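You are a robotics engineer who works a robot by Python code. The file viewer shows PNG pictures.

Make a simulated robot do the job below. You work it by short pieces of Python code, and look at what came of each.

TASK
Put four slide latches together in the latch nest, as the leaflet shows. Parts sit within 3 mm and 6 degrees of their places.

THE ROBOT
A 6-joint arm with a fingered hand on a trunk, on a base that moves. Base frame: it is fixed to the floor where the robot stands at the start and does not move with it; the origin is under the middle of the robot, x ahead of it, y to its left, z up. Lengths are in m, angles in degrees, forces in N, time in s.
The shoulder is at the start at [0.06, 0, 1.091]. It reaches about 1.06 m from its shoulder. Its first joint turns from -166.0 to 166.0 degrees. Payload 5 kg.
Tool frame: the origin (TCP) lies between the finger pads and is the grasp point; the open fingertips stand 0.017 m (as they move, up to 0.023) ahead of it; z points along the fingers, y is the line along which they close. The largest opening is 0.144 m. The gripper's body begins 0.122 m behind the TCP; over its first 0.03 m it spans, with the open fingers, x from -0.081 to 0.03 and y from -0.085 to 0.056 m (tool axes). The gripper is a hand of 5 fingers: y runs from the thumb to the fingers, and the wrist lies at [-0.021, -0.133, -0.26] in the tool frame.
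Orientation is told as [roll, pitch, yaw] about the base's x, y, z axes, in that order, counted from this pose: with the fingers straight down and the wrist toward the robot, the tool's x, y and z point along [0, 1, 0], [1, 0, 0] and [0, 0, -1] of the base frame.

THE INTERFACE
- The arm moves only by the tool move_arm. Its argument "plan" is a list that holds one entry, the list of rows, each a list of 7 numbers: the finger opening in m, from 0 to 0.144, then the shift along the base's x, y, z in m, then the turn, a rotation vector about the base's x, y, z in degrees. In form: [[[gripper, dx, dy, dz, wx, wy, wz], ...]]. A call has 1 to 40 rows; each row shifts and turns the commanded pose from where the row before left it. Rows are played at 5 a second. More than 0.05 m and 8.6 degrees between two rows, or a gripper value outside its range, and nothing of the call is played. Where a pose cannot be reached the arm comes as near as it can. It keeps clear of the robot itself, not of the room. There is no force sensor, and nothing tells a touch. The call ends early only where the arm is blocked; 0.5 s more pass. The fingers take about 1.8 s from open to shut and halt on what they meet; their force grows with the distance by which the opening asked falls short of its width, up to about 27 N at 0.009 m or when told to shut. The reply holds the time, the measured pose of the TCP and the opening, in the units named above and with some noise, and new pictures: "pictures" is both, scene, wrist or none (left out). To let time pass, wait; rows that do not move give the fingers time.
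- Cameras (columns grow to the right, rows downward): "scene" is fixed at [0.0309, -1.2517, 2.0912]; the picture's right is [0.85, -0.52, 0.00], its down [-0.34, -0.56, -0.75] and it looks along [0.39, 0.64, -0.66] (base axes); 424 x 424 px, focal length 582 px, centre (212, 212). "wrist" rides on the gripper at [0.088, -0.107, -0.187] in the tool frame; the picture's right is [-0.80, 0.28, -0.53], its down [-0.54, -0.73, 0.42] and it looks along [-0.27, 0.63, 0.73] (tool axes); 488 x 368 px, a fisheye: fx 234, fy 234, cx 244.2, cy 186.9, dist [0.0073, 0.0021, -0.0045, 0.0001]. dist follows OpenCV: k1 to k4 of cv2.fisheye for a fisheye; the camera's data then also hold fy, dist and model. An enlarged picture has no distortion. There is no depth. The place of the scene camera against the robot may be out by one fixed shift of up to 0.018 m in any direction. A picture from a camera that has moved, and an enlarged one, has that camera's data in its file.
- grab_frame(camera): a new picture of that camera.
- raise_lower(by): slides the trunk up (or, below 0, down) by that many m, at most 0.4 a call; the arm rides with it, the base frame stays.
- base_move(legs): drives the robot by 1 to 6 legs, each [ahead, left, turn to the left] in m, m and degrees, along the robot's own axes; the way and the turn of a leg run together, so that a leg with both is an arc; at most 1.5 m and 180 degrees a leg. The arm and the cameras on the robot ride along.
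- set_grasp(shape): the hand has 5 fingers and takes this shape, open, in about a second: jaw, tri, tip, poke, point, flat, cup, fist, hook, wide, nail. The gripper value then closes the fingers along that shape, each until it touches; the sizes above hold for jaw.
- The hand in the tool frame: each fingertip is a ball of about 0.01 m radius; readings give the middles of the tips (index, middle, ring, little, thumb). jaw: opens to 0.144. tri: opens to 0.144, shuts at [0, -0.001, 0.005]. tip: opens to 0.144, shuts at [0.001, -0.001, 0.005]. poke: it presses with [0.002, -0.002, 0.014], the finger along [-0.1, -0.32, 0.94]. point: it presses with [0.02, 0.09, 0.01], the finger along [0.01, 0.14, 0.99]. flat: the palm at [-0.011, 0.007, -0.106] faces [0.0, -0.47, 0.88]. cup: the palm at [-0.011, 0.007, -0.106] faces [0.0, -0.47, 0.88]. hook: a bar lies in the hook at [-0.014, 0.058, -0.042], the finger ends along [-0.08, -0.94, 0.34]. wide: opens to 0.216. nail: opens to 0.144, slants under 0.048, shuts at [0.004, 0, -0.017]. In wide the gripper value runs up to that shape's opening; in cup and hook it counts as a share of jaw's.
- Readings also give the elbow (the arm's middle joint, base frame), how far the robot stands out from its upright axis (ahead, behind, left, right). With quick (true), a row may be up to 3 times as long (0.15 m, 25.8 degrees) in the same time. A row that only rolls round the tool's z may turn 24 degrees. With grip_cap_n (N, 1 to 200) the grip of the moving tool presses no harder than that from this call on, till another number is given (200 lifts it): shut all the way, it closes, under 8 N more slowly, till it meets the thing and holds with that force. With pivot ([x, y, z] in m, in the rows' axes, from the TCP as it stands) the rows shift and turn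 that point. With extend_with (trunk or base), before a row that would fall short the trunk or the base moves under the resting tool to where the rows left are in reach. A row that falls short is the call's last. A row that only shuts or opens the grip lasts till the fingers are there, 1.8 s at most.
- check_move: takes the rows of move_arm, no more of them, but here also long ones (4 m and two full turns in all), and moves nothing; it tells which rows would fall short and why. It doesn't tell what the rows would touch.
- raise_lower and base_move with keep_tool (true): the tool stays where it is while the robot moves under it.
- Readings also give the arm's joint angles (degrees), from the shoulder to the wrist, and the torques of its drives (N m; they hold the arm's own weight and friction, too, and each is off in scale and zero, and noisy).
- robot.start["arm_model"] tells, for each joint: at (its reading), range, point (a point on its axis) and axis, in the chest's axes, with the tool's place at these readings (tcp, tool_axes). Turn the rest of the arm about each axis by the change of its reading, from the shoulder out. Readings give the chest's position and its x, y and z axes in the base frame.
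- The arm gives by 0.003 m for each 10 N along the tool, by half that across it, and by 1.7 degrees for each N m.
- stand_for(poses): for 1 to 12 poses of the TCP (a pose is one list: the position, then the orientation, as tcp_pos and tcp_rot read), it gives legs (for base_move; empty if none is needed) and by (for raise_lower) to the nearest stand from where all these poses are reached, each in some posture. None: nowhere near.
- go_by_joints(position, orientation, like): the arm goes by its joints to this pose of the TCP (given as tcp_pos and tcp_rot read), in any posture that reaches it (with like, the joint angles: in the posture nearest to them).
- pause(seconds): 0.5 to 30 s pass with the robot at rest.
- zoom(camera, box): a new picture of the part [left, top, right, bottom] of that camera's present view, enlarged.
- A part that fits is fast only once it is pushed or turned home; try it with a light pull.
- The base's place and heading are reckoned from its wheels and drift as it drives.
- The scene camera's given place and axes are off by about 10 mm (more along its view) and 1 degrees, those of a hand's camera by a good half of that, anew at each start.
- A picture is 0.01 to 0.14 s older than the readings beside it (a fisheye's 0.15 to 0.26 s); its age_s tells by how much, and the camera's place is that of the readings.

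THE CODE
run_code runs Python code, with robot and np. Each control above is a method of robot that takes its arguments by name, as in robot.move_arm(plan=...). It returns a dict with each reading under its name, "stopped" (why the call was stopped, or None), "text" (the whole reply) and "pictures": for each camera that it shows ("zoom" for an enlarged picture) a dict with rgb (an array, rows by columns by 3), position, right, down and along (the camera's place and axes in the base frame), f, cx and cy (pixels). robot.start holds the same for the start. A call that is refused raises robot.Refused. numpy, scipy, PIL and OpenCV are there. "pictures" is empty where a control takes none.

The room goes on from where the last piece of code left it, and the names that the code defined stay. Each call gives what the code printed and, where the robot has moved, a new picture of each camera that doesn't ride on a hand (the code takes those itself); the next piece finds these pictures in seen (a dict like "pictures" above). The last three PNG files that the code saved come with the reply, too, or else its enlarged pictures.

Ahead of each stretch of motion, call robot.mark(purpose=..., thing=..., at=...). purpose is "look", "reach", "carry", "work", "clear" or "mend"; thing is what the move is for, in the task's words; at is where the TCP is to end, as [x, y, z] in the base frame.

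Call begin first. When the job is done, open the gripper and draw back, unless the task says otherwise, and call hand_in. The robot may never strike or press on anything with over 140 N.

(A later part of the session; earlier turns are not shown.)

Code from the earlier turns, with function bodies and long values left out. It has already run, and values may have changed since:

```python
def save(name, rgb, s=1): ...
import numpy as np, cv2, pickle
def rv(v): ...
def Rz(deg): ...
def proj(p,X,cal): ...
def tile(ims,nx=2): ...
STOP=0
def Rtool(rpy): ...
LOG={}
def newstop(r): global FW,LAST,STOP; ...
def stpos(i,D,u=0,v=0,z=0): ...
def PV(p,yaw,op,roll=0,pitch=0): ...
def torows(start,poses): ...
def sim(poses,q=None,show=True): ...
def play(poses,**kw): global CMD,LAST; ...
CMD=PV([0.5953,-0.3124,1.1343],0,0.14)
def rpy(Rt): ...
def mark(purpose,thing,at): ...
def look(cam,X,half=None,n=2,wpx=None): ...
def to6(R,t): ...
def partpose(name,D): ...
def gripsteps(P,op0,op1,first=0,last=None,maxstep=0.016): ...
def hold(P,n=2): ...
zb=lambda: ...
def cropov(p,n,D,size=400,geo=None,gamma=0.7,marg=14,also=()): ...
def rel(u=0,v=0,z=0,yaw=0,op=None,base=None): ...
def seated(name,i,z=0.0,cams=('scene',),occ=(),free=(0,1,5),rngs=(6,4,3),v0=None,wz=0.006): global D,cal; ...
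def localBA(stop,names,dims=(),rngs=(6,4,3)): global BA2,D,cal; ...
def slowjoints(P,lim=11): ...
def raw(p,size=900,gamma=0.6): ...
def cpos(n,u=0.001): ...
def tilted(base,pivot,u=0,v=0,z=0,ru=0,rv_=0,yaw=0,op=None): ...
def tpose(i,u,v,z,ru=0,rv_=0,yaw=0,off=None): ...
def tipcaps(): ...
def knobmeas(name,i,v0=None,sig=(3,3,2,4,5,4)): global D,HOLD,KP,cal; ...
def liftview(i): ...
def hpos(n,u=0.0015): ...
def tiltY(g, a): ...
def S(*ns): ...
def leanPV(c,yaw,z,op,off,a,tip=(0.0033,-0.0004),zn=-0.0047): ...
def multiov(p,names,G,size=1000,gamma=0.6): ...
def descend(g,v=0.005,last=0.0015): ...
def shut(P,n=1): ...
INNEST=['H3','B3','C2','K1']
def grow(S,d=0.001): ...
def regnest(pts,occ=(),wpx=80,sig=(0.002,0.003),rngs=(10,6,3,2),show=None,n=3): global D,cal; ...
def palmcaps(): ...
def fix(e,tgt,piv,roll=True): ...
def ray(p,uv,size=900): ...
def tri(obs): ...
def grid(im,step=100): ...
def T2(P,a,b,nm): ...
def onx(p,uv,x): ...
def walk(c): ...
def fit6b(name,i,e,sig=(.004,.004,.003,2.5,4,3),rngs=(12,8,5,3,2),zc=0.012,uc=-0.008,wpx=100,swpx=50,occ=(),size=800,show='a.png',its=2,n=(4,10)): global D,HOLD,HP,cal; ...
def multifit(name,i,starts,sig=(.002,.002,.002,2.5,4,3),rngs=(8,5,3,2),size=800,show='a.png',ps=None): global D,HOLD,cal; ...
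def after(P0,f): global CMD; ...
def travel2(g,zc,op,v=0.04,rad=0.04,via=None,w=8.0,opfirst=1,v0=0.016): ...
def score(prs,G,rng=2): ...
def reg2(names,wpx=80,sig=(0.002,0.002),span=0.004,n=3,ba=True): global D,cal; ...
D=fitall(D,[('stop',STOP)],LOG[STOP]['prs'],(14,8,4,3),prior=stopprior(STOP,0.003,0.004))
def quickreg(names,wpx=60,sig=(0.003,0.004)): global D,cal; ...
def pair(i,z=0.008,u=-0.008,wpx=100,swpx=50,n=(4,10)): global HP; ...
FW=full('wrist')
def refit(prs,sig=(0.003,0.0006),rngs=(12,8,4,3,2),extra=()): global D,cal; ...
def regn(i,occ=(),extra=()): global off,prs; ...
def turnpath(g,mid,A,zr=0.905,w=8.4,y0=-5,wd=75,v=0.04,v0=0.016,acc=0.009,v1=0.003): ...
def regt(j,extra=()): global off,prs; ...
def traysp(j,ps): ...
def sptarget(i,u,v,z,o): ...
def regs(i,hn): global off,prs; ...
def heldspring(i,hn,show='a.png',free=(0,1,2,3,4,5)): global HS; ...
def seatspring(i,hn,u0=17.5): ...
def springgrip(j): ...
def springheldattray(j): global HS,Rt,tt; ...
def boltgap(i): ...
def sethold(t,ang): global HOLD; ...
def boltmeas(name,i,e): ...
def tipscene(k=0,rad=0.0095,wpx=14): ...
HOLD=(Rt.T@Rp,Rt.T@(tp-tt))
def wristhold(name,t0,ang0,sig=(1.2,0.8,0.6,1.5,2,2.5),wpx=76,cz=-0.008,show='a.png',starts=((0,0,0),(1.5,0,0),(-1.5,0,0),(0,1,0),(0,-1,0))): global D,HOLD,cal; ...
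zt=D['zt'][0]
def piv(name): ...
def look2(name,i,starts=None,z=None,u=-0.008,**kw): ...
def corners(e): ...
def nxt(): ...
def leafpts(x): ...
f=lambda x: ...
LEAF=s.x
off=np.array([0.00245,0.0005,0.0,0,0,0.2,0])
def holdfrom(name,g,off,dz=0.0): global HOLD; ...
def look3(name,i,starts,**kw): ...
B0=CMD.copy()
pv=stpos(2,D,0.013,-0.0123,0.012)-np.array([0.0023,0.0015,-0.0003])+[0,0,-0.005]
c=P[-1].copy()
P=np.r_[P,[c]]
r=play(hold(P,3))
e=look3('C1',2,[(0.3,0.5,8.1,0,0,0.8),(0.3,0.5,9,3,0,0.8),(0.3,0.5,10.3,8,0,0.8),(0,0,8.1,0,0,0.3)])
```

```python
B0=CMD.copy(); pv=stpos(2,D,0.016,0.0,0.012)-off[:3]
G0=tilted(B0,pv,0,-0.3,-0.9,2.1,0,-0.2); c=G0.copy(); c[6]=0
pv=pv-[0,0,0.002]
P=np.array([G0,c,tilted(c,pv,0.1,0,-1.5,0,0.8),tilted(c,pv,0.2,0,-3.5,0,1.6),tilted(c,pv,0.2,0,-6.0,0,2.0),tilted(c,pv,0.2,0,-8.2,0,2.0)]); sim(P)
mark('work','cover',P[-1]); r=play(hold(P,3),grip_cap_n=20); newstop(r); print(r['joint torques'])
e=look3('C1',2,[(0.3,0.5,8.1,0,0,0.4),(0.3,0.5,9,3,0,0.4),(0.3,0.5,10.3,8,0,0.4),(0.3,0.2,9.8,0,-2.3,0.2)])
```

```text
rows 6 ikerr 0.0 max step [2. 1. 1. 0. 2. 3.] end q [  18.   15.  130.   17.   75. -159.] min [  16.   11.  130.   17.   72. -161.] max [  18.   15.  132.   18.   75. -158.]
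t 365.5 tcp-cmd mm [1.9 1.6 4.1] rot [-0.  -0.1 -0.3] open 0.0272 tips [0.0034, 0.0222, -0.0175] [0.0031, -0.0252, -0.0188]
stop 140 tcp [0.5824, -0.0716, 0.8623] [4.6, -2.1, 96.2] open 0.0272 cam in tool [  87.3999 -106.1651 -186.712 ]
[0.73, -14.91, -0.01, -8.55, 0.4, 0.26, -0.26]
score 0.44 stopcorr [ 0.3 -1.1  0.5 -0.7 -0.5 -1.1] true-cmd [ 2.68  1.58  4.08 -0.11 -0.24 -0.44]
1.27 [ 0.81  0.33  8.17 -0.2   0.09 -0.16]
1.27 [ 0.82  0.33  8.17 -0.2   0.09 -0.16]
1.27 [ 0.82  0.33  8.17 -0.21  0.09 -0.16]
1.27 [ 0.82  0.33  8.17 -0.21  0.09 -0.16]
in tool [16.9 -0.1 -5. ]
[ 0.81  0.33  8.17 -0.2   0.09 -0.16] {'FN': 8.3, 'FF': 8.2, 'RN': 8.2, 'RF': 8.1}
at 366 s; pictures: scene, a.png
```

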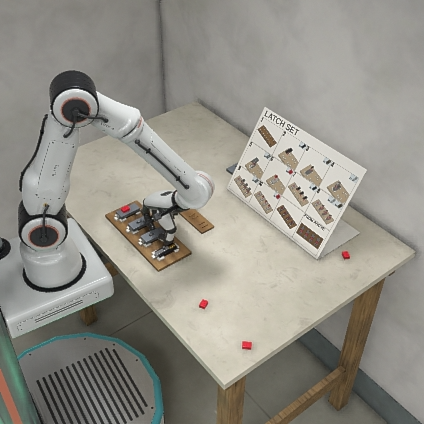

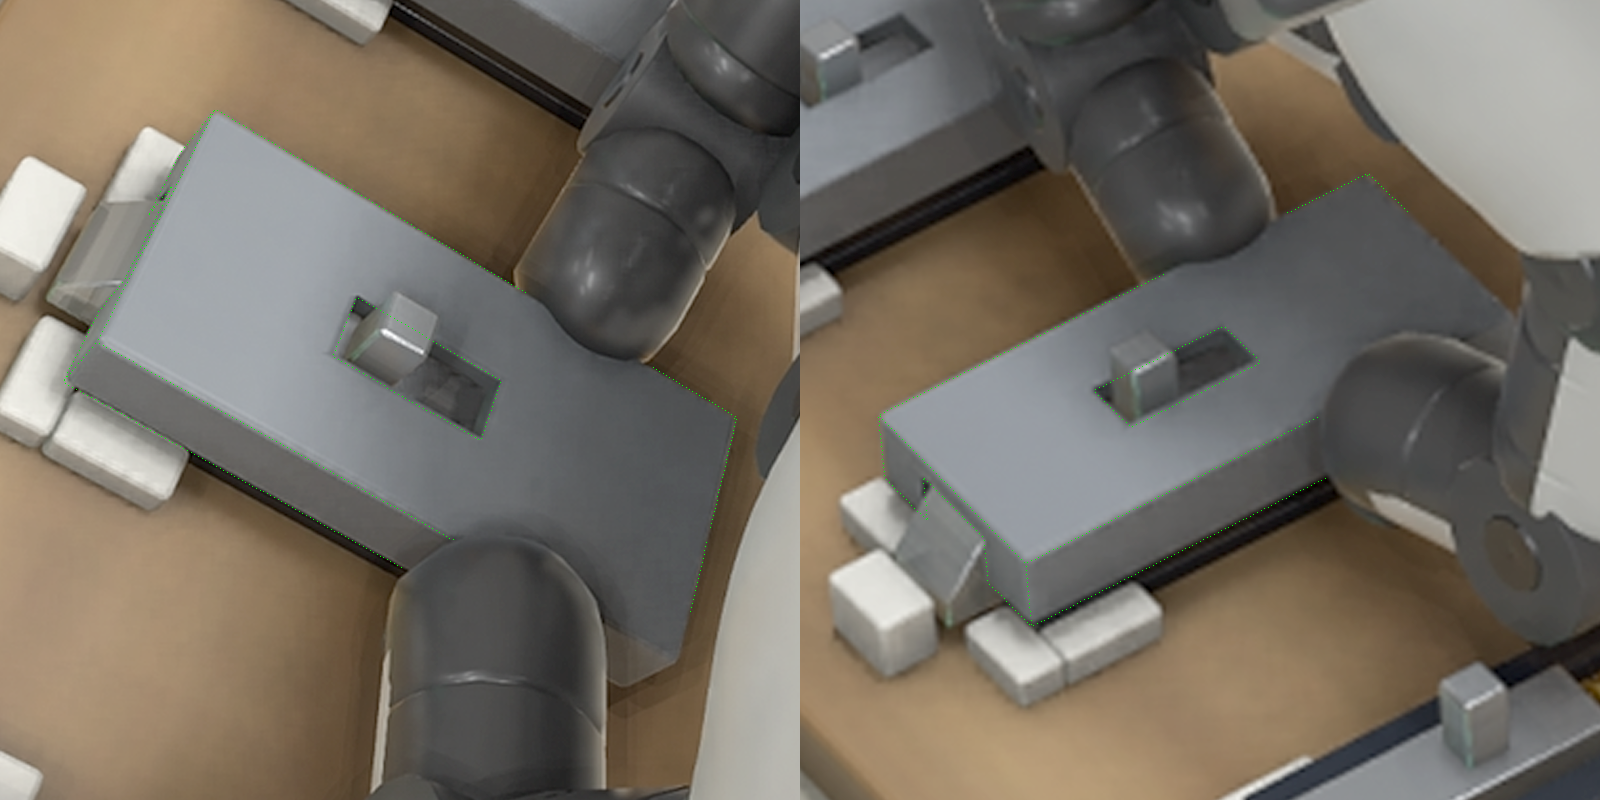

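```python
before=raw(look('wrist',partpose('C1',D)[1]+Rz(6)@np.array([-0.015,0,0.008]),wpx=60,n=4),800,0.55)
P=np.array([rel(0,0,-1.6),rel(0,0,-1.8),rel(0,0,1.5),rel(-0.1,0.1,5.0),rel(-0.2,0.1,7.1)]); P[:,6]=0
mark('work','cover',P[-1]); r=play(hold(P,3)); newstop(r); print(r['joint torques'])
e=look2('C1',2,starts=[(0,0,-1,0,0,0),(0,0,-1.5,2,0,0),(0,0,0,2,0,0),(0,0,-2,0,0,0)],show=None); print(np.round(e,2),corners(e))
aft=raw(look('wrist',partpose('C1',D)[1]+Rz(6)@np.array([-0.015,0,0.008]),wpx=60,n=4),800,0.55)
save('b.png',tile([before,aft],2))
```

```text
t 367.2 tcp-cmd mm [ 0.9  1.1 -1. ] rot [-0.1  0.1 -0.3] open 0.0262 tips [0.0034, 0.0225, -0.0161] [0.0052, -0.0258, -0.0182]
stop 141 tcp [0.5812, -0.0721, 0.8643] [4.5, -1.9, 96.2] open 0.0262 cam in tool [  85.5803 -107.0642 -188.0215]
[0.81, -18.24, -0.14, -10.29, 1.46, 2.3, -0.06]
score 0.46 stopcorr [-1.   0.5 -1.3  0.8 -4.8 -0.2] true-cmd [ 2.74  2.1  -1.49 -0.38 -0.05 -0.34]
expected [ 0.7   0.94  9.63 -0.4  -0.18 -0.07]
1.26 [ 0.42  0.48  9.06 -0.6  -0.8  -0.11]
1.26 [ 0.42  0.47  9.06 -0.61 -0.8  -0.11]
1.26 [ 0.43  0.48  9.05 -0.6  -0.8  -0.11]
1.26 [ 0.42  0.48  9.05 -0.61 -0.8  -0.1 ]
in tool [17.2 -0.6 -4.4]
[ 0.42  0.48  9.06 -0.6  -0.8  -0.11] {'FN': 8.7, 'FF': 8.4, 'RN': 9.7, 'RF': 9.4}
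at 367 s; pictures: scene, b.png
```

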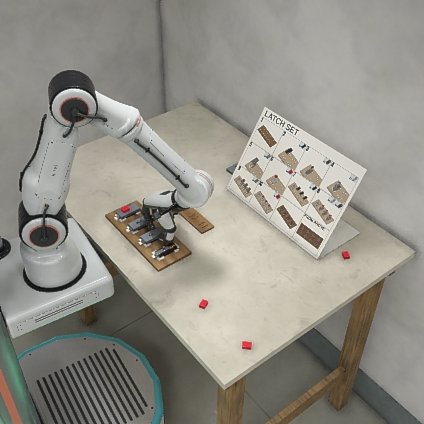

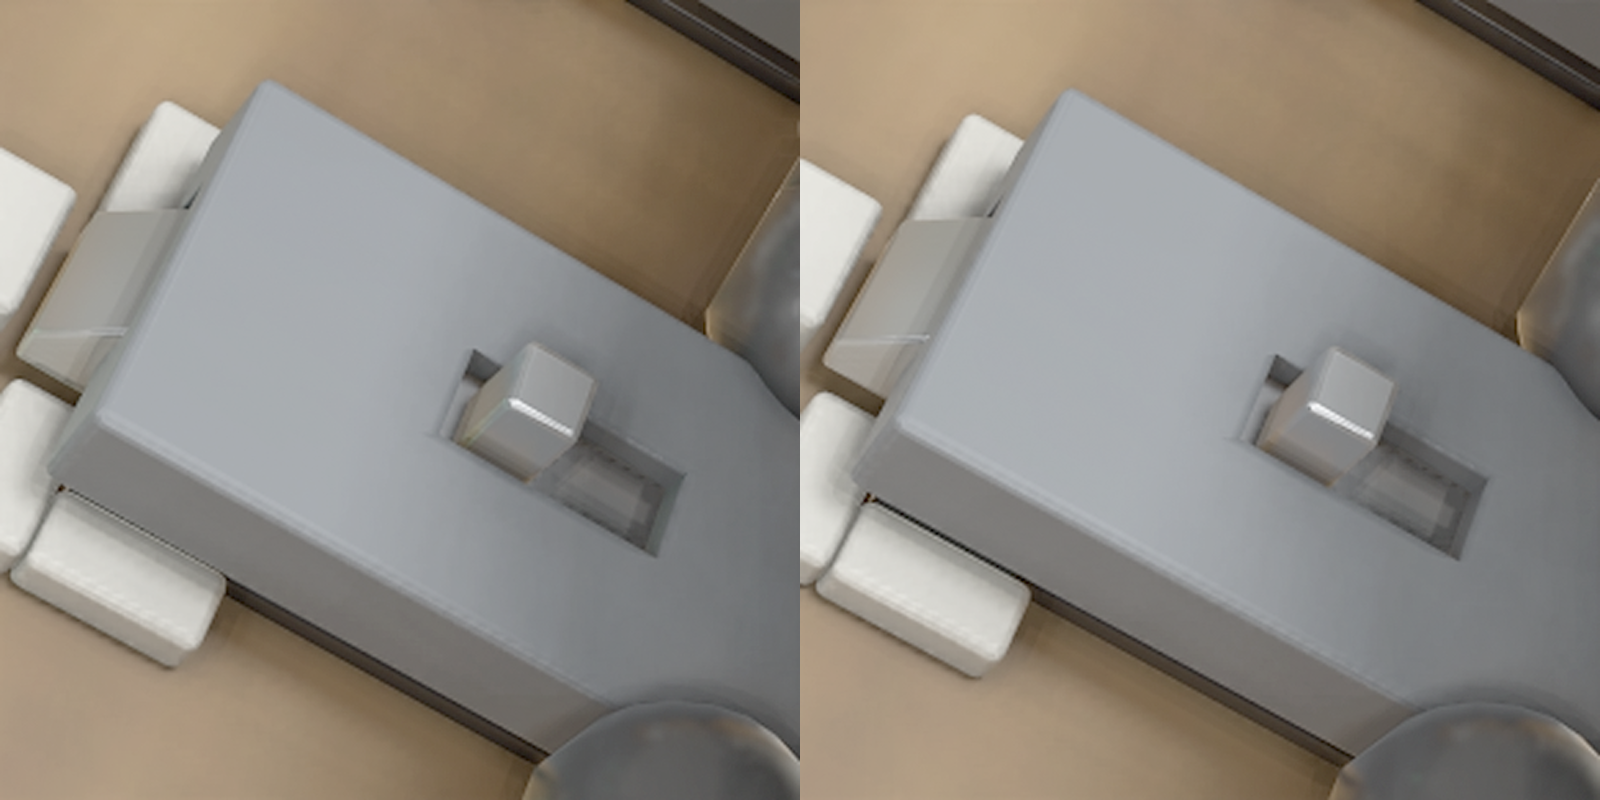

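```python
def handpts(op):
    ty=0.0111+op/2; L=[]
    for x in np.linspace(-0.081,0.03,8):
        for y in (-0.085,0.056):
            for z in (-0.122,-0.152,-0.184): L.append((x,y if z>-0.16 or y<0 else 0.03,z,0.0))
    for x in np.linspace(-0.072,-0.012,6):
        for z in np.linspace(-0.12,-0.062,5): L.append((x,0.047,z,0.011))
    for s in np.linspace(0,1,6):
        L.append((0.005,ty+0.024-s*0.003,-0.018-s*0.045,0.012)); L.append((0.008,ty+0.021-s*0.008,-0.063-s*0.05,0.013))
        L.append((0.002,-ty-0.033,-0.025-s*0.06,0.014)); L.append((0.088*s,-0.115,-0.19,0.022))
    L+=[(0.003,ty,-0.016,0.011),(0.003,-ty,-0.017,0.011),(-0.021,-0.133,-0.26,0.065),(-0.02,-0.09,-0.2,0.055)]
    return np.array(L)
def leafdist(g):
    H=handpts(max(g[6],0.028)); X=g[:3]+H[:,:3]@Rtool(g[3:6]).T; c=leafpts(LEAF); e1=(c[1]-c[0])/LEAF[4]; e2=(c[2]-c[0])/LEAF[5]
    a=np.clip((X-c[0])@e1,0,LEAF[4]); b=np.clip((X-c[0])@e2,0,LEAF[5]); d=np.linalg.norm(X-c[0]-a[:,None]*e1-b[:,None]*e2,axis=1)-H[:,3]
    return d.min()*1000
def rollX(g,a,zn=-0.0047):
    """roll about the tool's x through the nail ends; positive lifts the index side"""
    R0=Rtool(g[3:6]); R=R0@rv([-np.radians(a),0,0]); e=rpy(R); h=g.copy(); e[2]=g[5]+(e[2]-g[5]+180)%360-180; h[3:6]=e
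    h[:3]=g[:3]+(R0-R)@np.array([0,0,zn]); return h
offC=np.array([0.002,0.0005,0,0,0,0,0])
gg=rollX(leanPV(cpos('C4',0.013),D['@C4'][2]+90-360,zt-0.0058,0.040,offC,7),2)
print(np.round(gg,4),(Rtool(gg[3:6])@[0,1,0]),'leaf',leafdist(gg))
gh=gg.copy(); gh[2]+=0.018; gh[1]+=0.008
P0=np.array([rel(0,-0.3,-0.9,op=0),rel(0,-0.3,-0.9,op=0.031),rel(0,-0.8,0.6,op=0.031)])
def mk(A,mid,y0=-5,wd=75):
    P=turnpath(gh,PV(mid,0,0),A,zr=zb()+0.045,y0=y0,wd=wd,v0=0.006); return gripsteps(P,0.031,0.040,first=4)
for A,mid in ((0,[0.78,0.12,0.915]),(10,[0.76,0.12,0.92]),(15,[0.74,0.12,0.92]),(20,[0.72,0.10,0.92])):
    P=after(P0,lambda:mk(A,mid)); Q,err=sim(P); print(A,mid,'leaf',np.round([leafdist(p) for p in P[-14:]]))
```

```text
[  0.9666   0.093    0.843    7.0042  -1.9851 -81.495    0.04  ] [ 0.1478 -0.9884  0.0346] leaf 5.947238871431716
rows 32 ikerr 0.0 max step [ 4.  5.  8. 64.  9. 70.] end q [-27.  58.  56. -68.  93.  96.] min [ -30.    4.   55.  -68.    5. -159.] max [ 18.  58. 133.  63.  95.  96.]
0 [0.78, 0.12, 0.915] leaf [86. 81. 77. 70. 62. 52. 41. 31. 22. 16. 15. 15. 14. 14.]
rows 32 ikerr 0.0 max step [ 4.  5.  8. 17.  8. 26.] end q [-27.  58.  56. -68.  93.  96.] min [ -29.    2.   55.  -68.   20. -159.] max [ 18.  58. 133.  42.  95.  96.]
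10 [0.76, 0.12, 0.92] leaf [94. 89. 82. 74. 62. 50. 39. 29. 21. 16. 15. 15. 14. 14.]
rows 32 ikerr 0.0 max step [ 4.  5.  8. 12.  8. 21.] end q [-27.  58.  56. -68.  93.  96.] min [ -28.    1.   55.  -68.   27. -159.] max [ 18.  58. 135.  37.  95.  96.]
15 [0.74, 0.12, 0.92] leaf [104.  99.  91.  78.  64.  51.  39.  29.  20.  15.  15.  15.  14.  14.]
rows 32 ikerr 0.0 max step [ 4.  6.  9.  9.  8. 19.] end q [-27.  58.  56. -68.  93.  96.] min [ -27.   -1.   55.  -68.   32. -159.] max [ 18.  58. 136.  33.  95.  96.]
20 [0.72, 0.1, 0.92] leaf [113.  99.  84.  70.  56.  43.  31.  23.  17.  14.  15.  15.  14.  14.]
at 367 s; pictures: none, as the robot has not moved
```

```python
mark('clear','cover',P0[-1]); r=play(P0)
D['#C1']=np.r_[stpos(2,D,0.0005,0.0003,0.0081),0,0,D['@N'][2]]; INNEST.append('C1')
P=slowjoints(mk(18,[0.73,0.11,0.92]),13); Q,err=sim(P)
ck=robot.check_move(plan=[torows(CMD,np.r_[P[::2],[gh],[gg]])]); print(ck['text'][:400])
print(np.round(P[:8],4), min(leafdist(p) for p in P))
```

```text
t 368.6 tcp-cmd mm [ 2.9  1.7 -0. ] rot [-0.   0.1 -0.3] open 0.0316 tips [0.0034, 0.0252, -0.0168] [0.0023, -0.0272, -0.0199]
rows 32 ikerr 0.0 max step [ 4.  5.  8.  7.  8. 13.] end q [-27.  58.  56. -68.  93.  96.] min [ -28.   -0.   55.  -68.   30. -159.] max [ 18.  58. 135.  34.  95.  96.]
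every row is in reach
fingertips at the last pose, as now bent (base frame): [[0.973, 0.07, 0.86], [0.946, 0.097, 0.923], [0.921, 0.099, 0.93], [0.902, 0.096, 0.934], [0.965, 0.122, 0.86]]
[[ 0.5804 -0.0739  0.8735  4.6241 -1.9555 96.5026  0.031 ]
 [ 0.5804 -0.0739  0.8894  4.6242 -1.9545 96.4959  0.031 ]
 [ 0.5844 -0.0639  0.9053  4.6675 -1.4393 93.2548  0.031 ]
 [ 0.593  -0.0438  0.9085  4.7581 -0.2997 86.4798  0.031 ]
 [ 0.6037 -0.0214  0.9107  4.8647  1.1673 78.5103  0.0355]
 [ 0.6152 -0.0004  0.9127  4.972   2.7755 70.4898  0.04  ]
 [ 0.6271  0.0184  0.9144  5.0761  4.4425 62.6988  0.04  ]
 [ 0.6386  0.0345  0.9157  5.1723  6.0382 55.5087  0.04  ]] 14.343928201412869
at 369 s; pictures: scene
```

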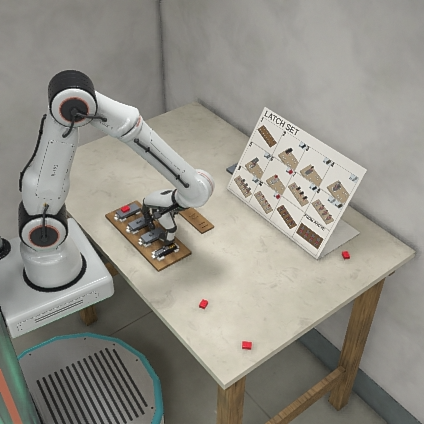

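```python
mark('reach','cover',gh); r=play(hold(P,3),grip_cap_n=10); newstop(r)
prs,off=reg2(['C4'],wpx=110)
ps=seated('C1',2,occ=[],v0=D['#C1'].copy(),free=(0,1,2,5),wz=0.005); ps3=seated('H4',3,occ=['B4'])
save('a.png',tile([cropov(prs[0][0],'C4',D,800,marg=90),raw(look('scene',stpos(2,D,v=-0.02),wpx=64,n=4),800)],2))
save('b.png',FW['rgb'],2)
```

```text
t 376.6 tcp-cmd mm [ 1.2  2.4 -1.1] rot [-0.2  0.2  0.1] open 0.0386 tips [0.0028, 0.0308, -0.0161] [0.0029, -0.0307, -0.0183]
stop 142 tcp [0.9678, 0.1034, 0.8599] [6.8, -1.8, -81.4] open 0.0386 cam in tool [  87.4451 -105.7648 -188.0887]
scores [0.59, 0.51, 0.43, 0.38, 0.3, 0.3, 0.27, 0.27, 0.16]
stopcorr [-1.3  1.8  1.4 -1.4 -5.6  6.9] true-cmd [ 2.13  2.2   0.98  0.27 -0.08  0.25]
C1/s:189/189:0.13
C1 in station [ 3.49  5.01  2.94  0.    0.   -0.1 ]
H4/s:144/169:0.18
H4 in station [-0.36 -0.14  0.    0.    0.    0.07]
at 377 s; pictures: scene, a.png, b.png
```

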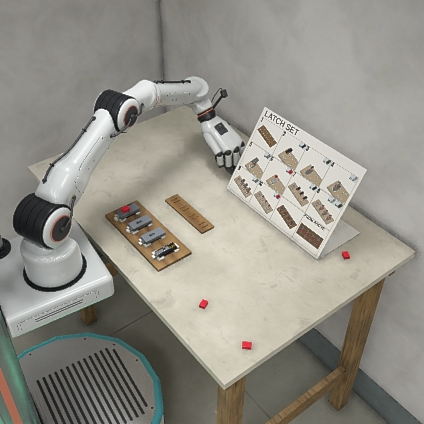

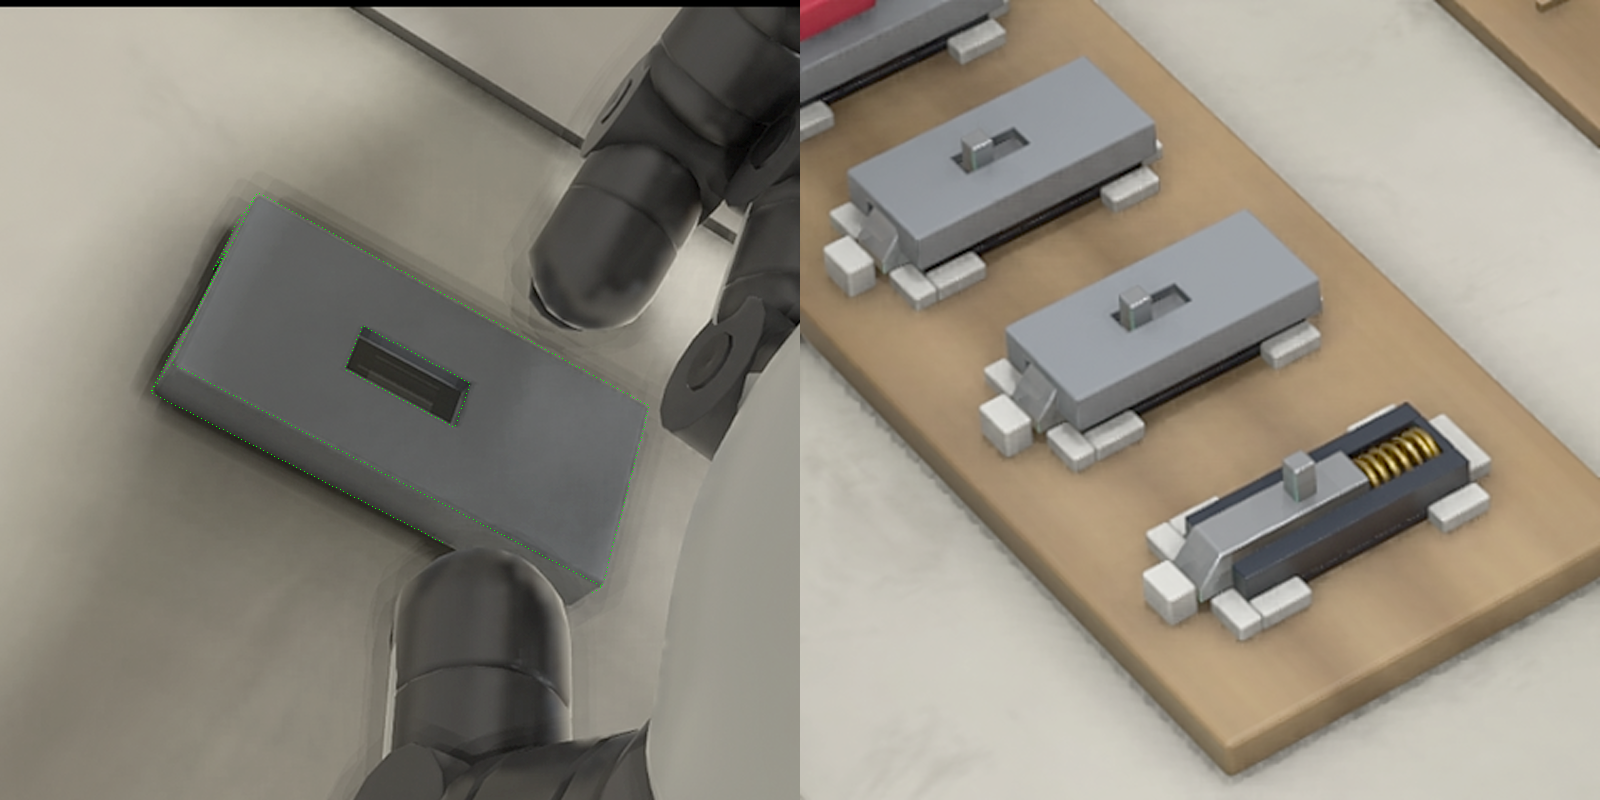

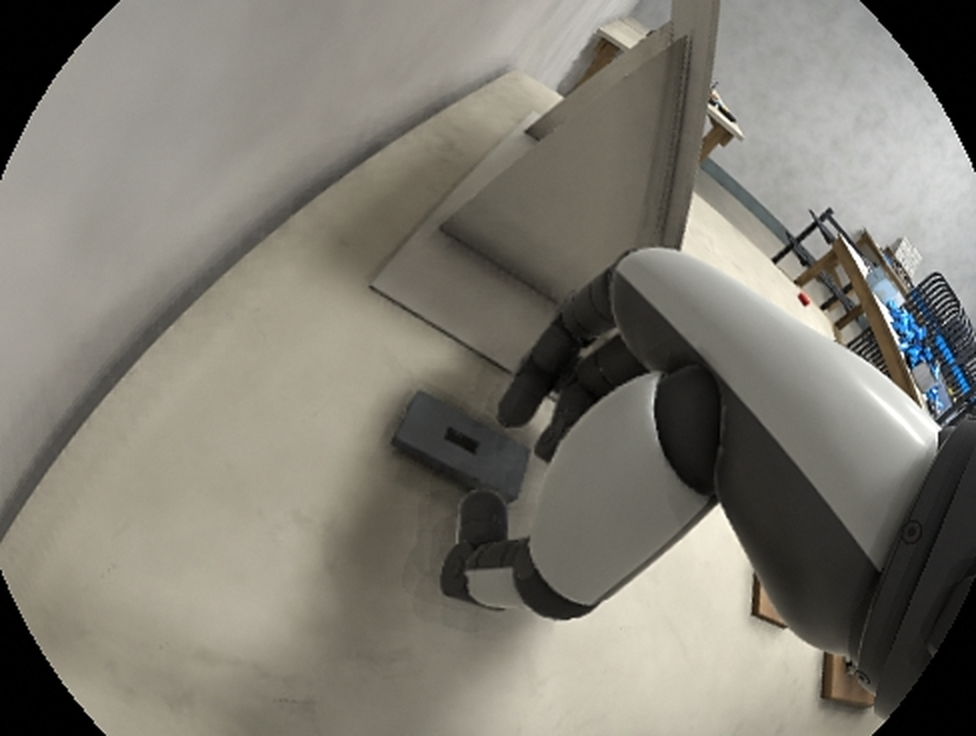

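```python
ps=seated('C1',2,occ=[],v0=np.r_[stpos(2,D,0.0005,0.0003,0.0081),0,0,D['@N'][2]],wz=0.005)
off=localBA(STOP,['C4']); print(D['@C4'])
pw=look('wrist',np.array([1.0,0.03,0.87]),wpx=150,n=4); c=leafpts(LEAF); Rl=Rz(LEAF[2])
im=raw(pw,900,0.55).copy(); s=900/pw['rgb'].shape[0]
for a,b in ((c[0]-[0,0,0.001],c[0]+Rl@np.array([LEAF[6],0,-0.001])),(c[0],c[2])):
    for q in proj(pw,np.linspace(a,b,80),D)*s: cv2.circle(im,(int(q[0]),int(q[1])),1,(0,255,0),-1)
pl=look('scene',np.array([0.94,0.05,0.93]),wpx=70,n=4)
save('a.png',tile([im,raw(pl,900,0.7),cropov(prs[0][0],'C4',D,900,marg=40,gamma=0.5)],2))
```

```text
C1/s:193/193:0.20
C1 in station [ 0.71  0.29  8.1   0.    0.   -0.07]
C4/w:272/314:0.30
stopcorr [-1.3  1.7  1.6 -0.8 -4.9  8.1] true-cmd [ 2.15  2.17  1.05  0.24 -0.04  0.32]
[  0.984    0.0964 188.7126]
at 377 s; pictures: a.png
```

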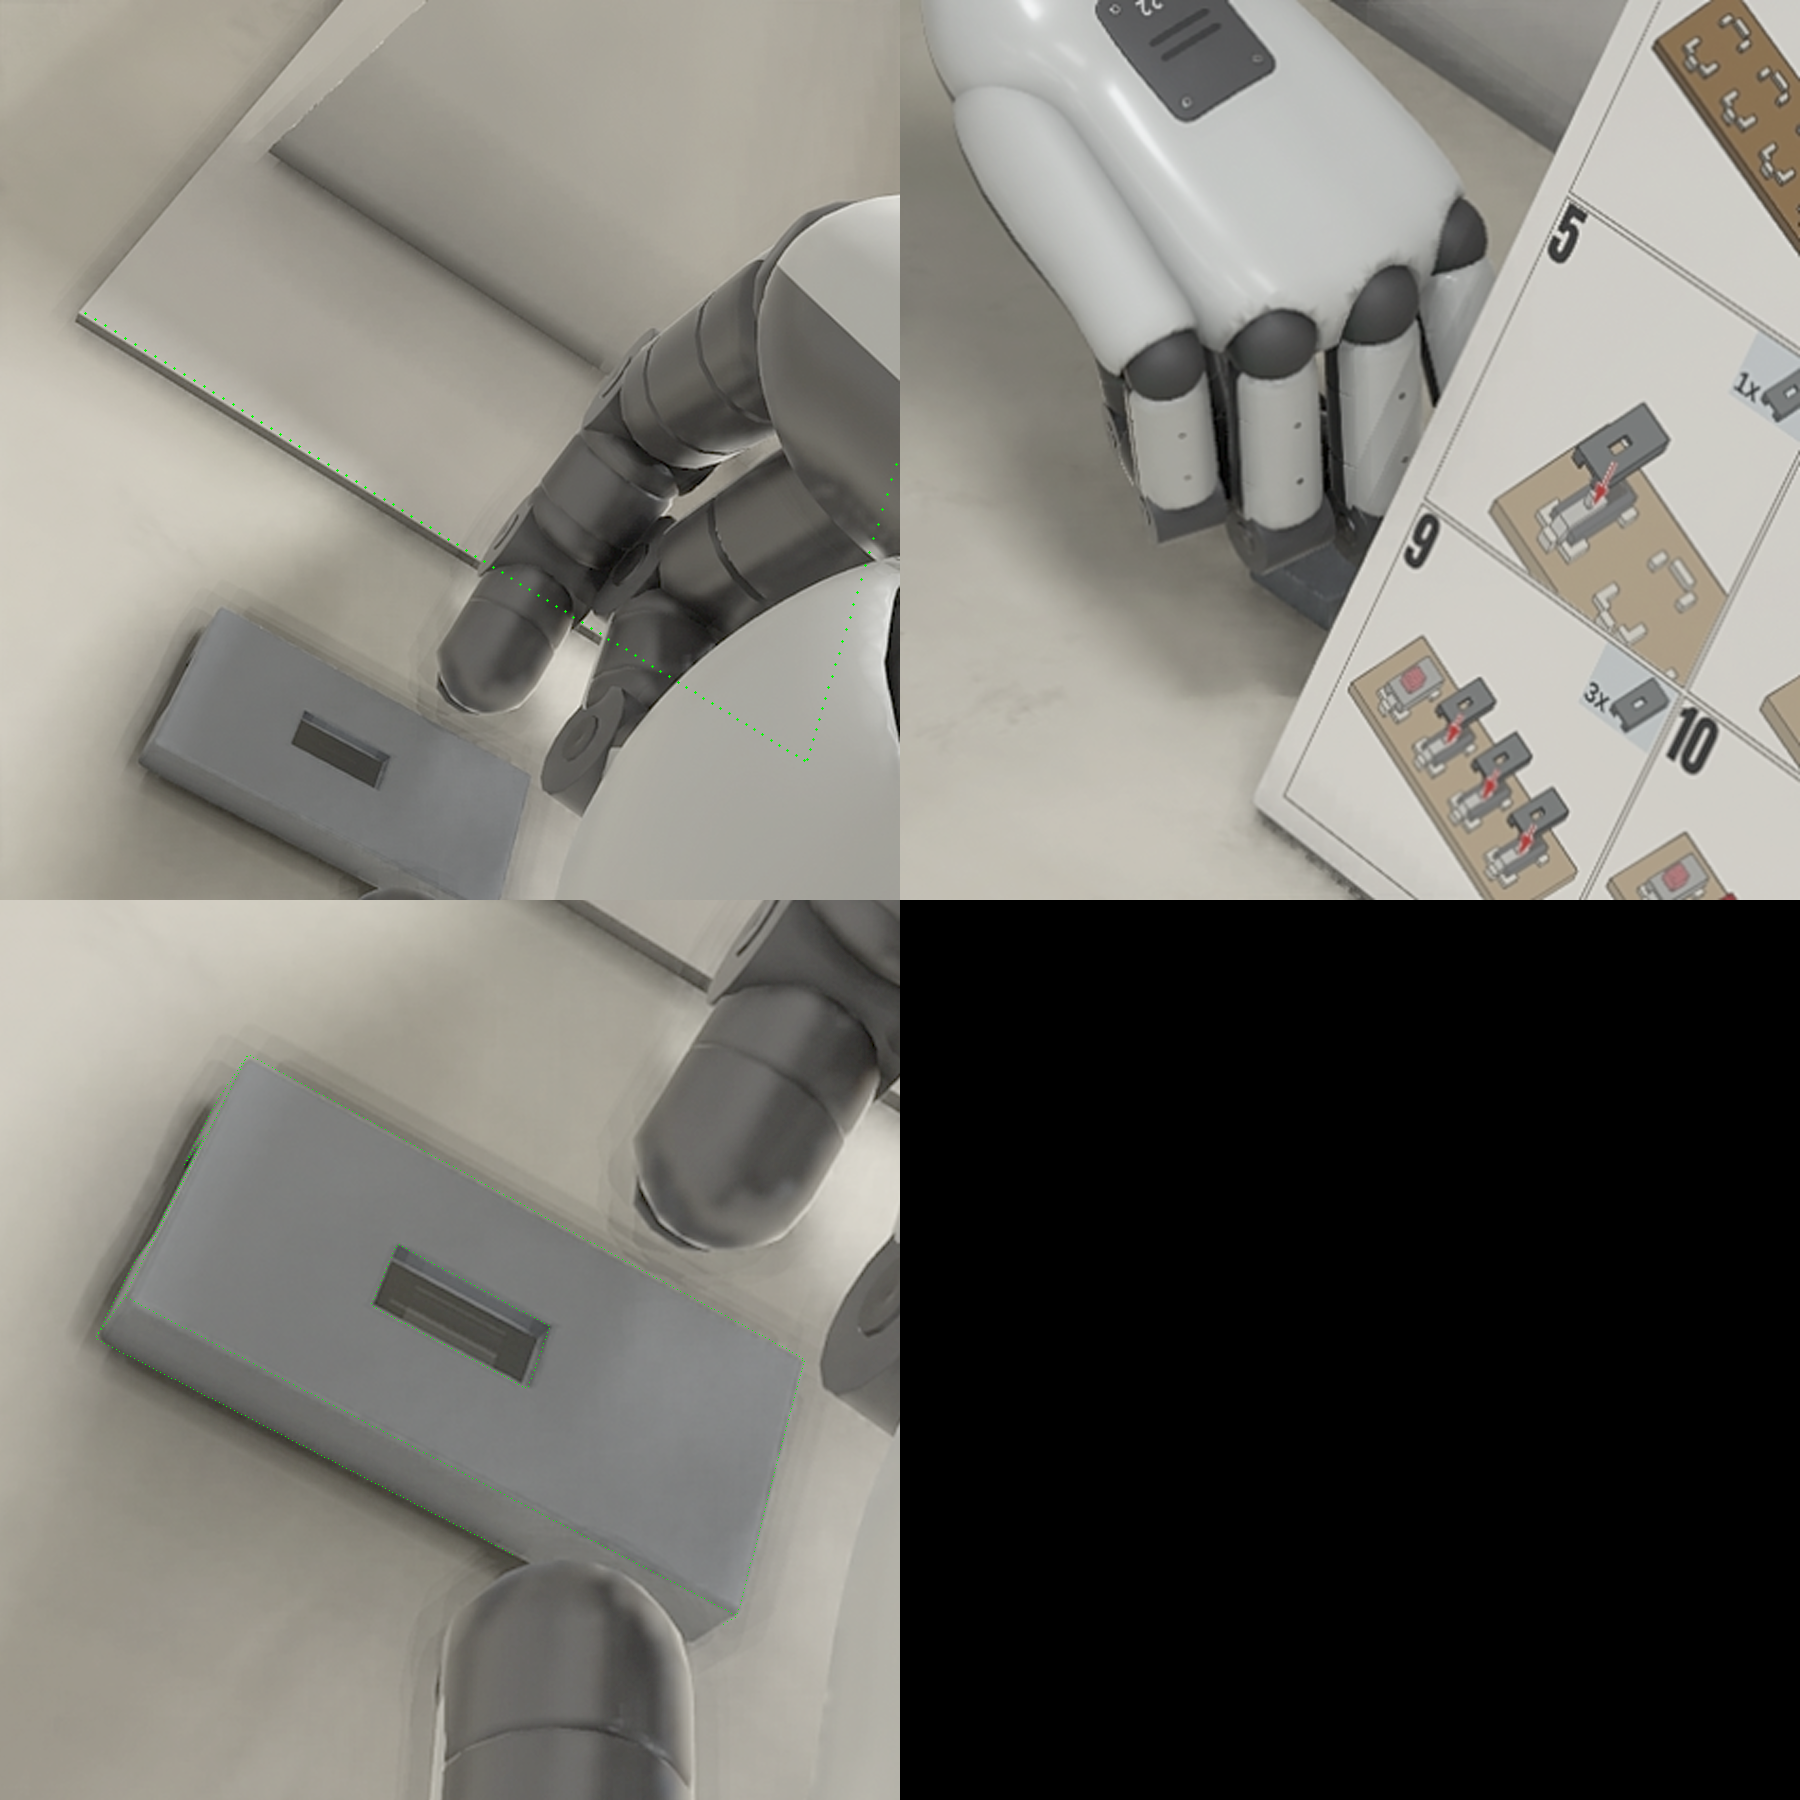

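```python
off=np.array([0.0019,0.0018,0.0003,0,0,0.25,0])
gg=rollX(leanPV(cpos('C4',0.013)+[0,0.0005,0],D['@C4'][2]+90-360,zt-0.0058,0.040,off,7),2)
a=gg.copy(); a[2]=CMD[2]-0.002; a[1]+=0.003; b=gg.copy(); b[2]=CMD[2]-0.006
Pd=shut(np.r_[[a],np.linspace(b,gg+[0,0,0.0015,0,0,0,0],4),[gg]]); sim(Pd); print([round(leafdist(p+off*[1,1,1,0,0,0,0]),1) for p in Pd])
holdfrom('C4',gg,off,0.0024)
h=tpose(3,-0.3,0.0,32,2.0,-0.6,0.0,np.array([0.0026,0.0014,-0.0003,0,0,-0.3,0])); h[6]=0; print(np.round(h,4))
def mk2(A,mid,y0=-15,wd=75):
    l=np.array([CMD+[0,0.0003*k*k,dz,0,0,0,0] for k,dz in enumerate((0.003,0.009,0.017))])
    P=after(l,lambda:turnpath(h,PV(mid,0,0),A,zr=zb()+0.038,y0=y0,wd=wd,v=0.028,w=7.0,v0=0.014,acc=0.005)); P[:,6]=0; return P
for A,mid in ((12,[0.76,0.09,0.905]),(18,[0.75,0.09,0.905]),(18,[0.76,0.07,0.905])):
    P=after(Pd,lambda:mk2(A,mid)); Q,err=sim(P); print(A,mid,'leaf',np.round([leafdist(p) for p in P[7:24]]))
```

```text
rows 7 ikerr 0.0 max step [1. 0. 1. 0. 1. 1.] end q [-26.  59.  57. -67.  90.  98.] min [-27.  58.  56. -67.  90.  96.] max [-26.  59.  57. -67.  93.  98.]
[np.float64(10.2), np.float64(7.0), np.float64(6.9), np.float64(6.9), np.float64(7.1), np.float64(7.3), np.float64(7.3)]
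in tool [16.  -0.  -1.8]
[ 0.5861 -0.1433  0.8892  6.4114 -3.9875 96.1113  0.    ]
rows 44 ikerr 0.0 max step [ 4.  5.  9. 17.  8. 25.] end q [  27.   17.  122.    6.   88. -165.] min [ -27.    4.   56.  -68.   18. -165.] max [ 27.  59. 133.  46.  94.  98.]
12 [0.76, 0.09, 0.905] leaf [ 5.  6.  7.  7.  7. 10. 16. 24. 32. 40. 48. 56. 63. 69. 75. 81. 87.]
rows 44 ikerr 0.0 max step [ 4.  5.  9. 11.  8. 19.] end q [  27.   17.  122.    6.   88. -165.] min [ -27.    3.   56.  -68.   25. -165.] max [ 27.  59. 133.  40.  94.  98.]
18 [0.75, 0.09, 0.905] leaf [ 5.  6.  7.  7.  7. 10. 16. 23. 31. 39. 47. 55. 63. 70. 76. 83. 88.]
rows 44 ikerr 0.0 max step [ 4.  5.  9. 10.  9. 18.] end q [  27.   17.  122.    6.   88. -165.] min [ -27.    5.   56.  -68.   26. -165.] max [ 27.  59. 131.  39.  94.  98.]
18 [0.76, 0.07, 0.905] leaf [ 5.  6.  7.  7.  7.  9. 12. 17. 22. 28. 34. 41. 48. 55. 63. 71. 79.]
at 377 s; pictures: none, as the robot has not moved
```

```python
mark('reach','cover',gg); r=play(Pd,grip_cap_n=9); print(r['joint torques'])
Pc=slowjoints(mk2(18,[0.75,0.085,0.905]),12); Q,err=sim(Pc); print(np.round(Pc[:5],4))
p=look('wrist',cpos('C4',0.005)+[0,0,0.008],wpx=90,n=3); save('a.png',raw(p,900,0.5))
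```

```text
t 378.8 tcp-cmd mm [ 1.   1.1 -0.2] rot [-0.2  0.2 -0.2] open 0.0299 tips [0.0021, 0.023, -0.0167] [0.0026, -0.0271, -0.0189]
[0.67, -35.72, -0.26, -14.05, -2.16, -0.02, -0.15]
rows 40 ikerr 0.0 max step [ 4.  5.  9.  7.  9. 12.] end q [  27.   17.  122.    6.   88. -165.] min [ -27.    3.   56.  -68.   25. -165.] max [ 27.  59. 133.  39.  94.  98.]
[[  0.9667   0.0922   0.8457   7.0042  -1.9851 -81.7812   0.    ]
 [  0.9667   0.0925   0.8516   7.0042  -1.9851 -81.7812   0.    ]
 [  0.9667   0.0934   0.8596   7.0042  -1.9851 -81.7812   0.    ]
 [  0.9667   0.0934   0.8688   7.0042  -1.9851 -81.7812   0.    ]
 [  0.9667   0.0934   0.8827   7.0042  -1.983  -81.7747   0.    ]]
at 379 s; pictures: scene, a.png
```

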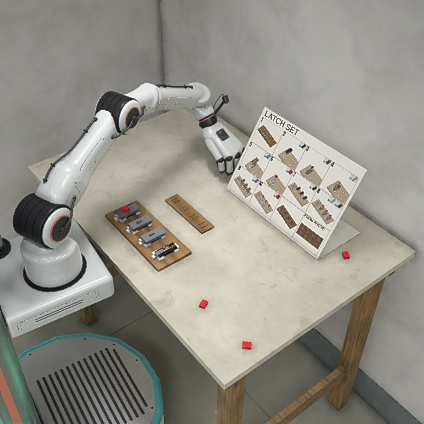

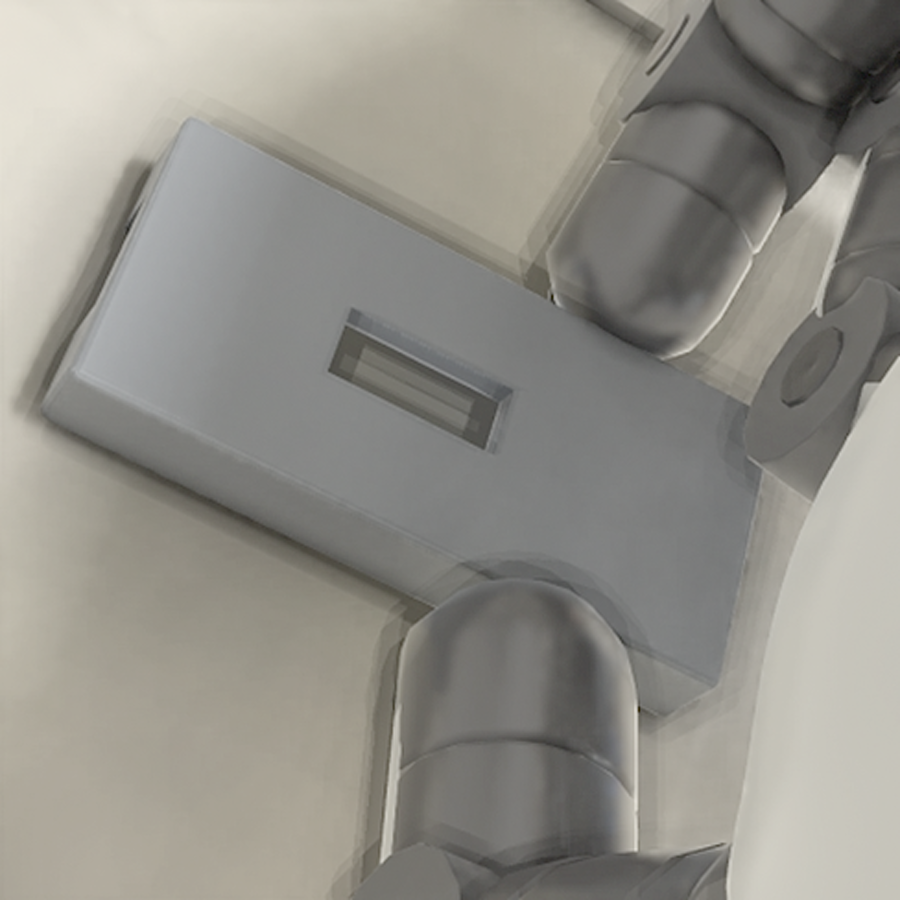

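```python
mark('carry','cover',h); r=play(hold(np.r_[[CMD+[0,0,0.001,0,0,0,0]],Pc[:3]],2)); newstop(r)
D['stop',STOP]=D['stop',STOP-1].copy(); H0=(HOLD[0].copy(),HOLD[1].copy())
ang0=to6(Rtool([0,0,90])@HOLD[0],HOLD[1])[3:]; print(np.round(ang0,2))
wristhold('C4',HOLD[1]*1000,ang0,sig=(1.5,1.2,2.0,4,3,2.5),wpx=110,starts=((0,0,0),(0,0,2),(0,-1,4),(0,1,0),(0,-1.5,0)))
```

```text
t 380.1 tcp-cmd mm [ 1.   1.6 -2.4] rot [-0.2  0.1 -0.2] open 0.0261 tips [0.0034, 0.0235, -0.0163] [0.0028, -0.0259, -0.0178]
stop 143 tcp [0.9677, 0.095, 0.8572] [6.8, -1.9, -82.0] open 0.0261 cam in tool [  87.7588 -107.0811 -189.1992]
[-2.   -7.    0.12]
[0.67, 0.67, 0.67, 0.67, 0.52] in tool [17.  -0.4 -2.6] [-0.88 -9.15  0.58]
at 380 s; pictures: scene, a.png
```

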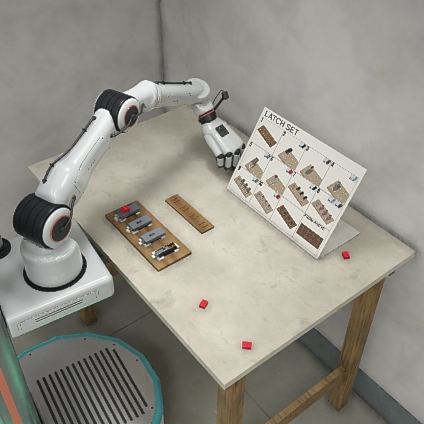

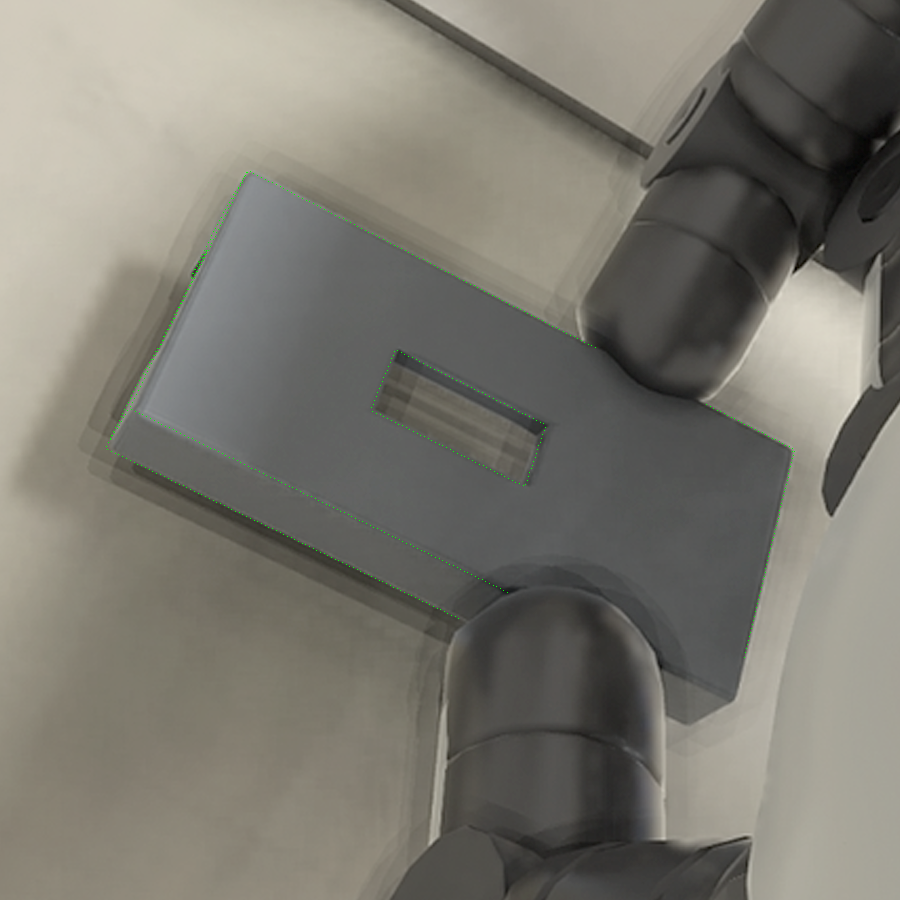

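```python
h=tpose(3,-0.3,0.0,32,2.5,-1.6,0.0,np.array([0.0028,0.0012,-0.0003,0,0,-0.3,0])); h[6]=0; print(np.round(h,4))
P=turnpath(h,PV([0.75,0.085,0.905],0,0),18,zr=zb()+0.038,y0=-15,wd=75,v=0.027,w=7.0,v0=0.006,acc=0.005); P[:,6]=0
P=slowjoints(P,12); Q,err=sim(P); print(len(P),min(leafdist(p) for p in P))
mark('carry','cover',h)
if len(P)<=40:
    r=play(P if len(P)>37 else hold(P,3))
    if len(P)>37: r=robot.pause(seconds=0.5)
    newstop(r)
    e=look2('C4',3,starts=[(0,0,0,0,-2,0),(0,1,-2,5,0,1),(0,0,-5,10,-1,0),(-1,1,0,0,0,1),(1,-1,0,0,0,0)],sig=(.003,.003,.003,6,4,3),rngs=(12,8,5,3,2)); print(np.round(e,2),corners(e))
```

```text
[ 0.5867 -0.1428  0.8879  7.5874 -3.3043 95.7402  0.    ]
rows 37 ikerr 0.0 max step [ 4.  6.  9.  7.  9. 12.] end q [  26.   17.  121.    5.   87. -163.] min [ -27.    4.   56.  -68.   26. -163.] max [ 26.  58. 132.  38.  94.  97.]
37 6.948714017394001
t 388.8 tcp-cmd mm [ 1.9  0.7 -1.9] rot [ 0.1  0.  -0.3] open 0.026 tips [0.0038, 0.0223, -0.016] [0.0028, -0.0259, -0.0178]
stop 144 tcp [0.5886, -0.1421, 0.886] [7.7, -3.3, 95.4] open 0.026 cam in tool [  87.7225 -107.2545 -188.8531]
score 0.56 stopcorr [ 0.2 -0.5 -0.8  1.2 -1.2  2.5] true-cmd [ 2.28  0.38 -1.01  0.04 -0.13 -0.34]
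expected [-0.91 -0.76 31.3   2.63 -1.56 -0.04]
1.14 [-1.23 -1.62 30.95  1.27 -0.65  1.12]
1.13 [-1.23 -1.63 30.95  1.26 -0.65  1.12]
1.13 [-1.23 -1.63 30.95  1.25 -0.66  1.12]
1.13 [-1.23 -1.63 30.95  1.25 -0.66  1.12]
in tool [17.3 -1.2 -2.3]
[-1.23 -1.62 30.95  1.27 -0.65  1.12] {'FN': 30.3, 'FF': 30.9, 'RN': 31.0, 'RF': 31.6}
at 389 s; pictures: scene, a.png
```

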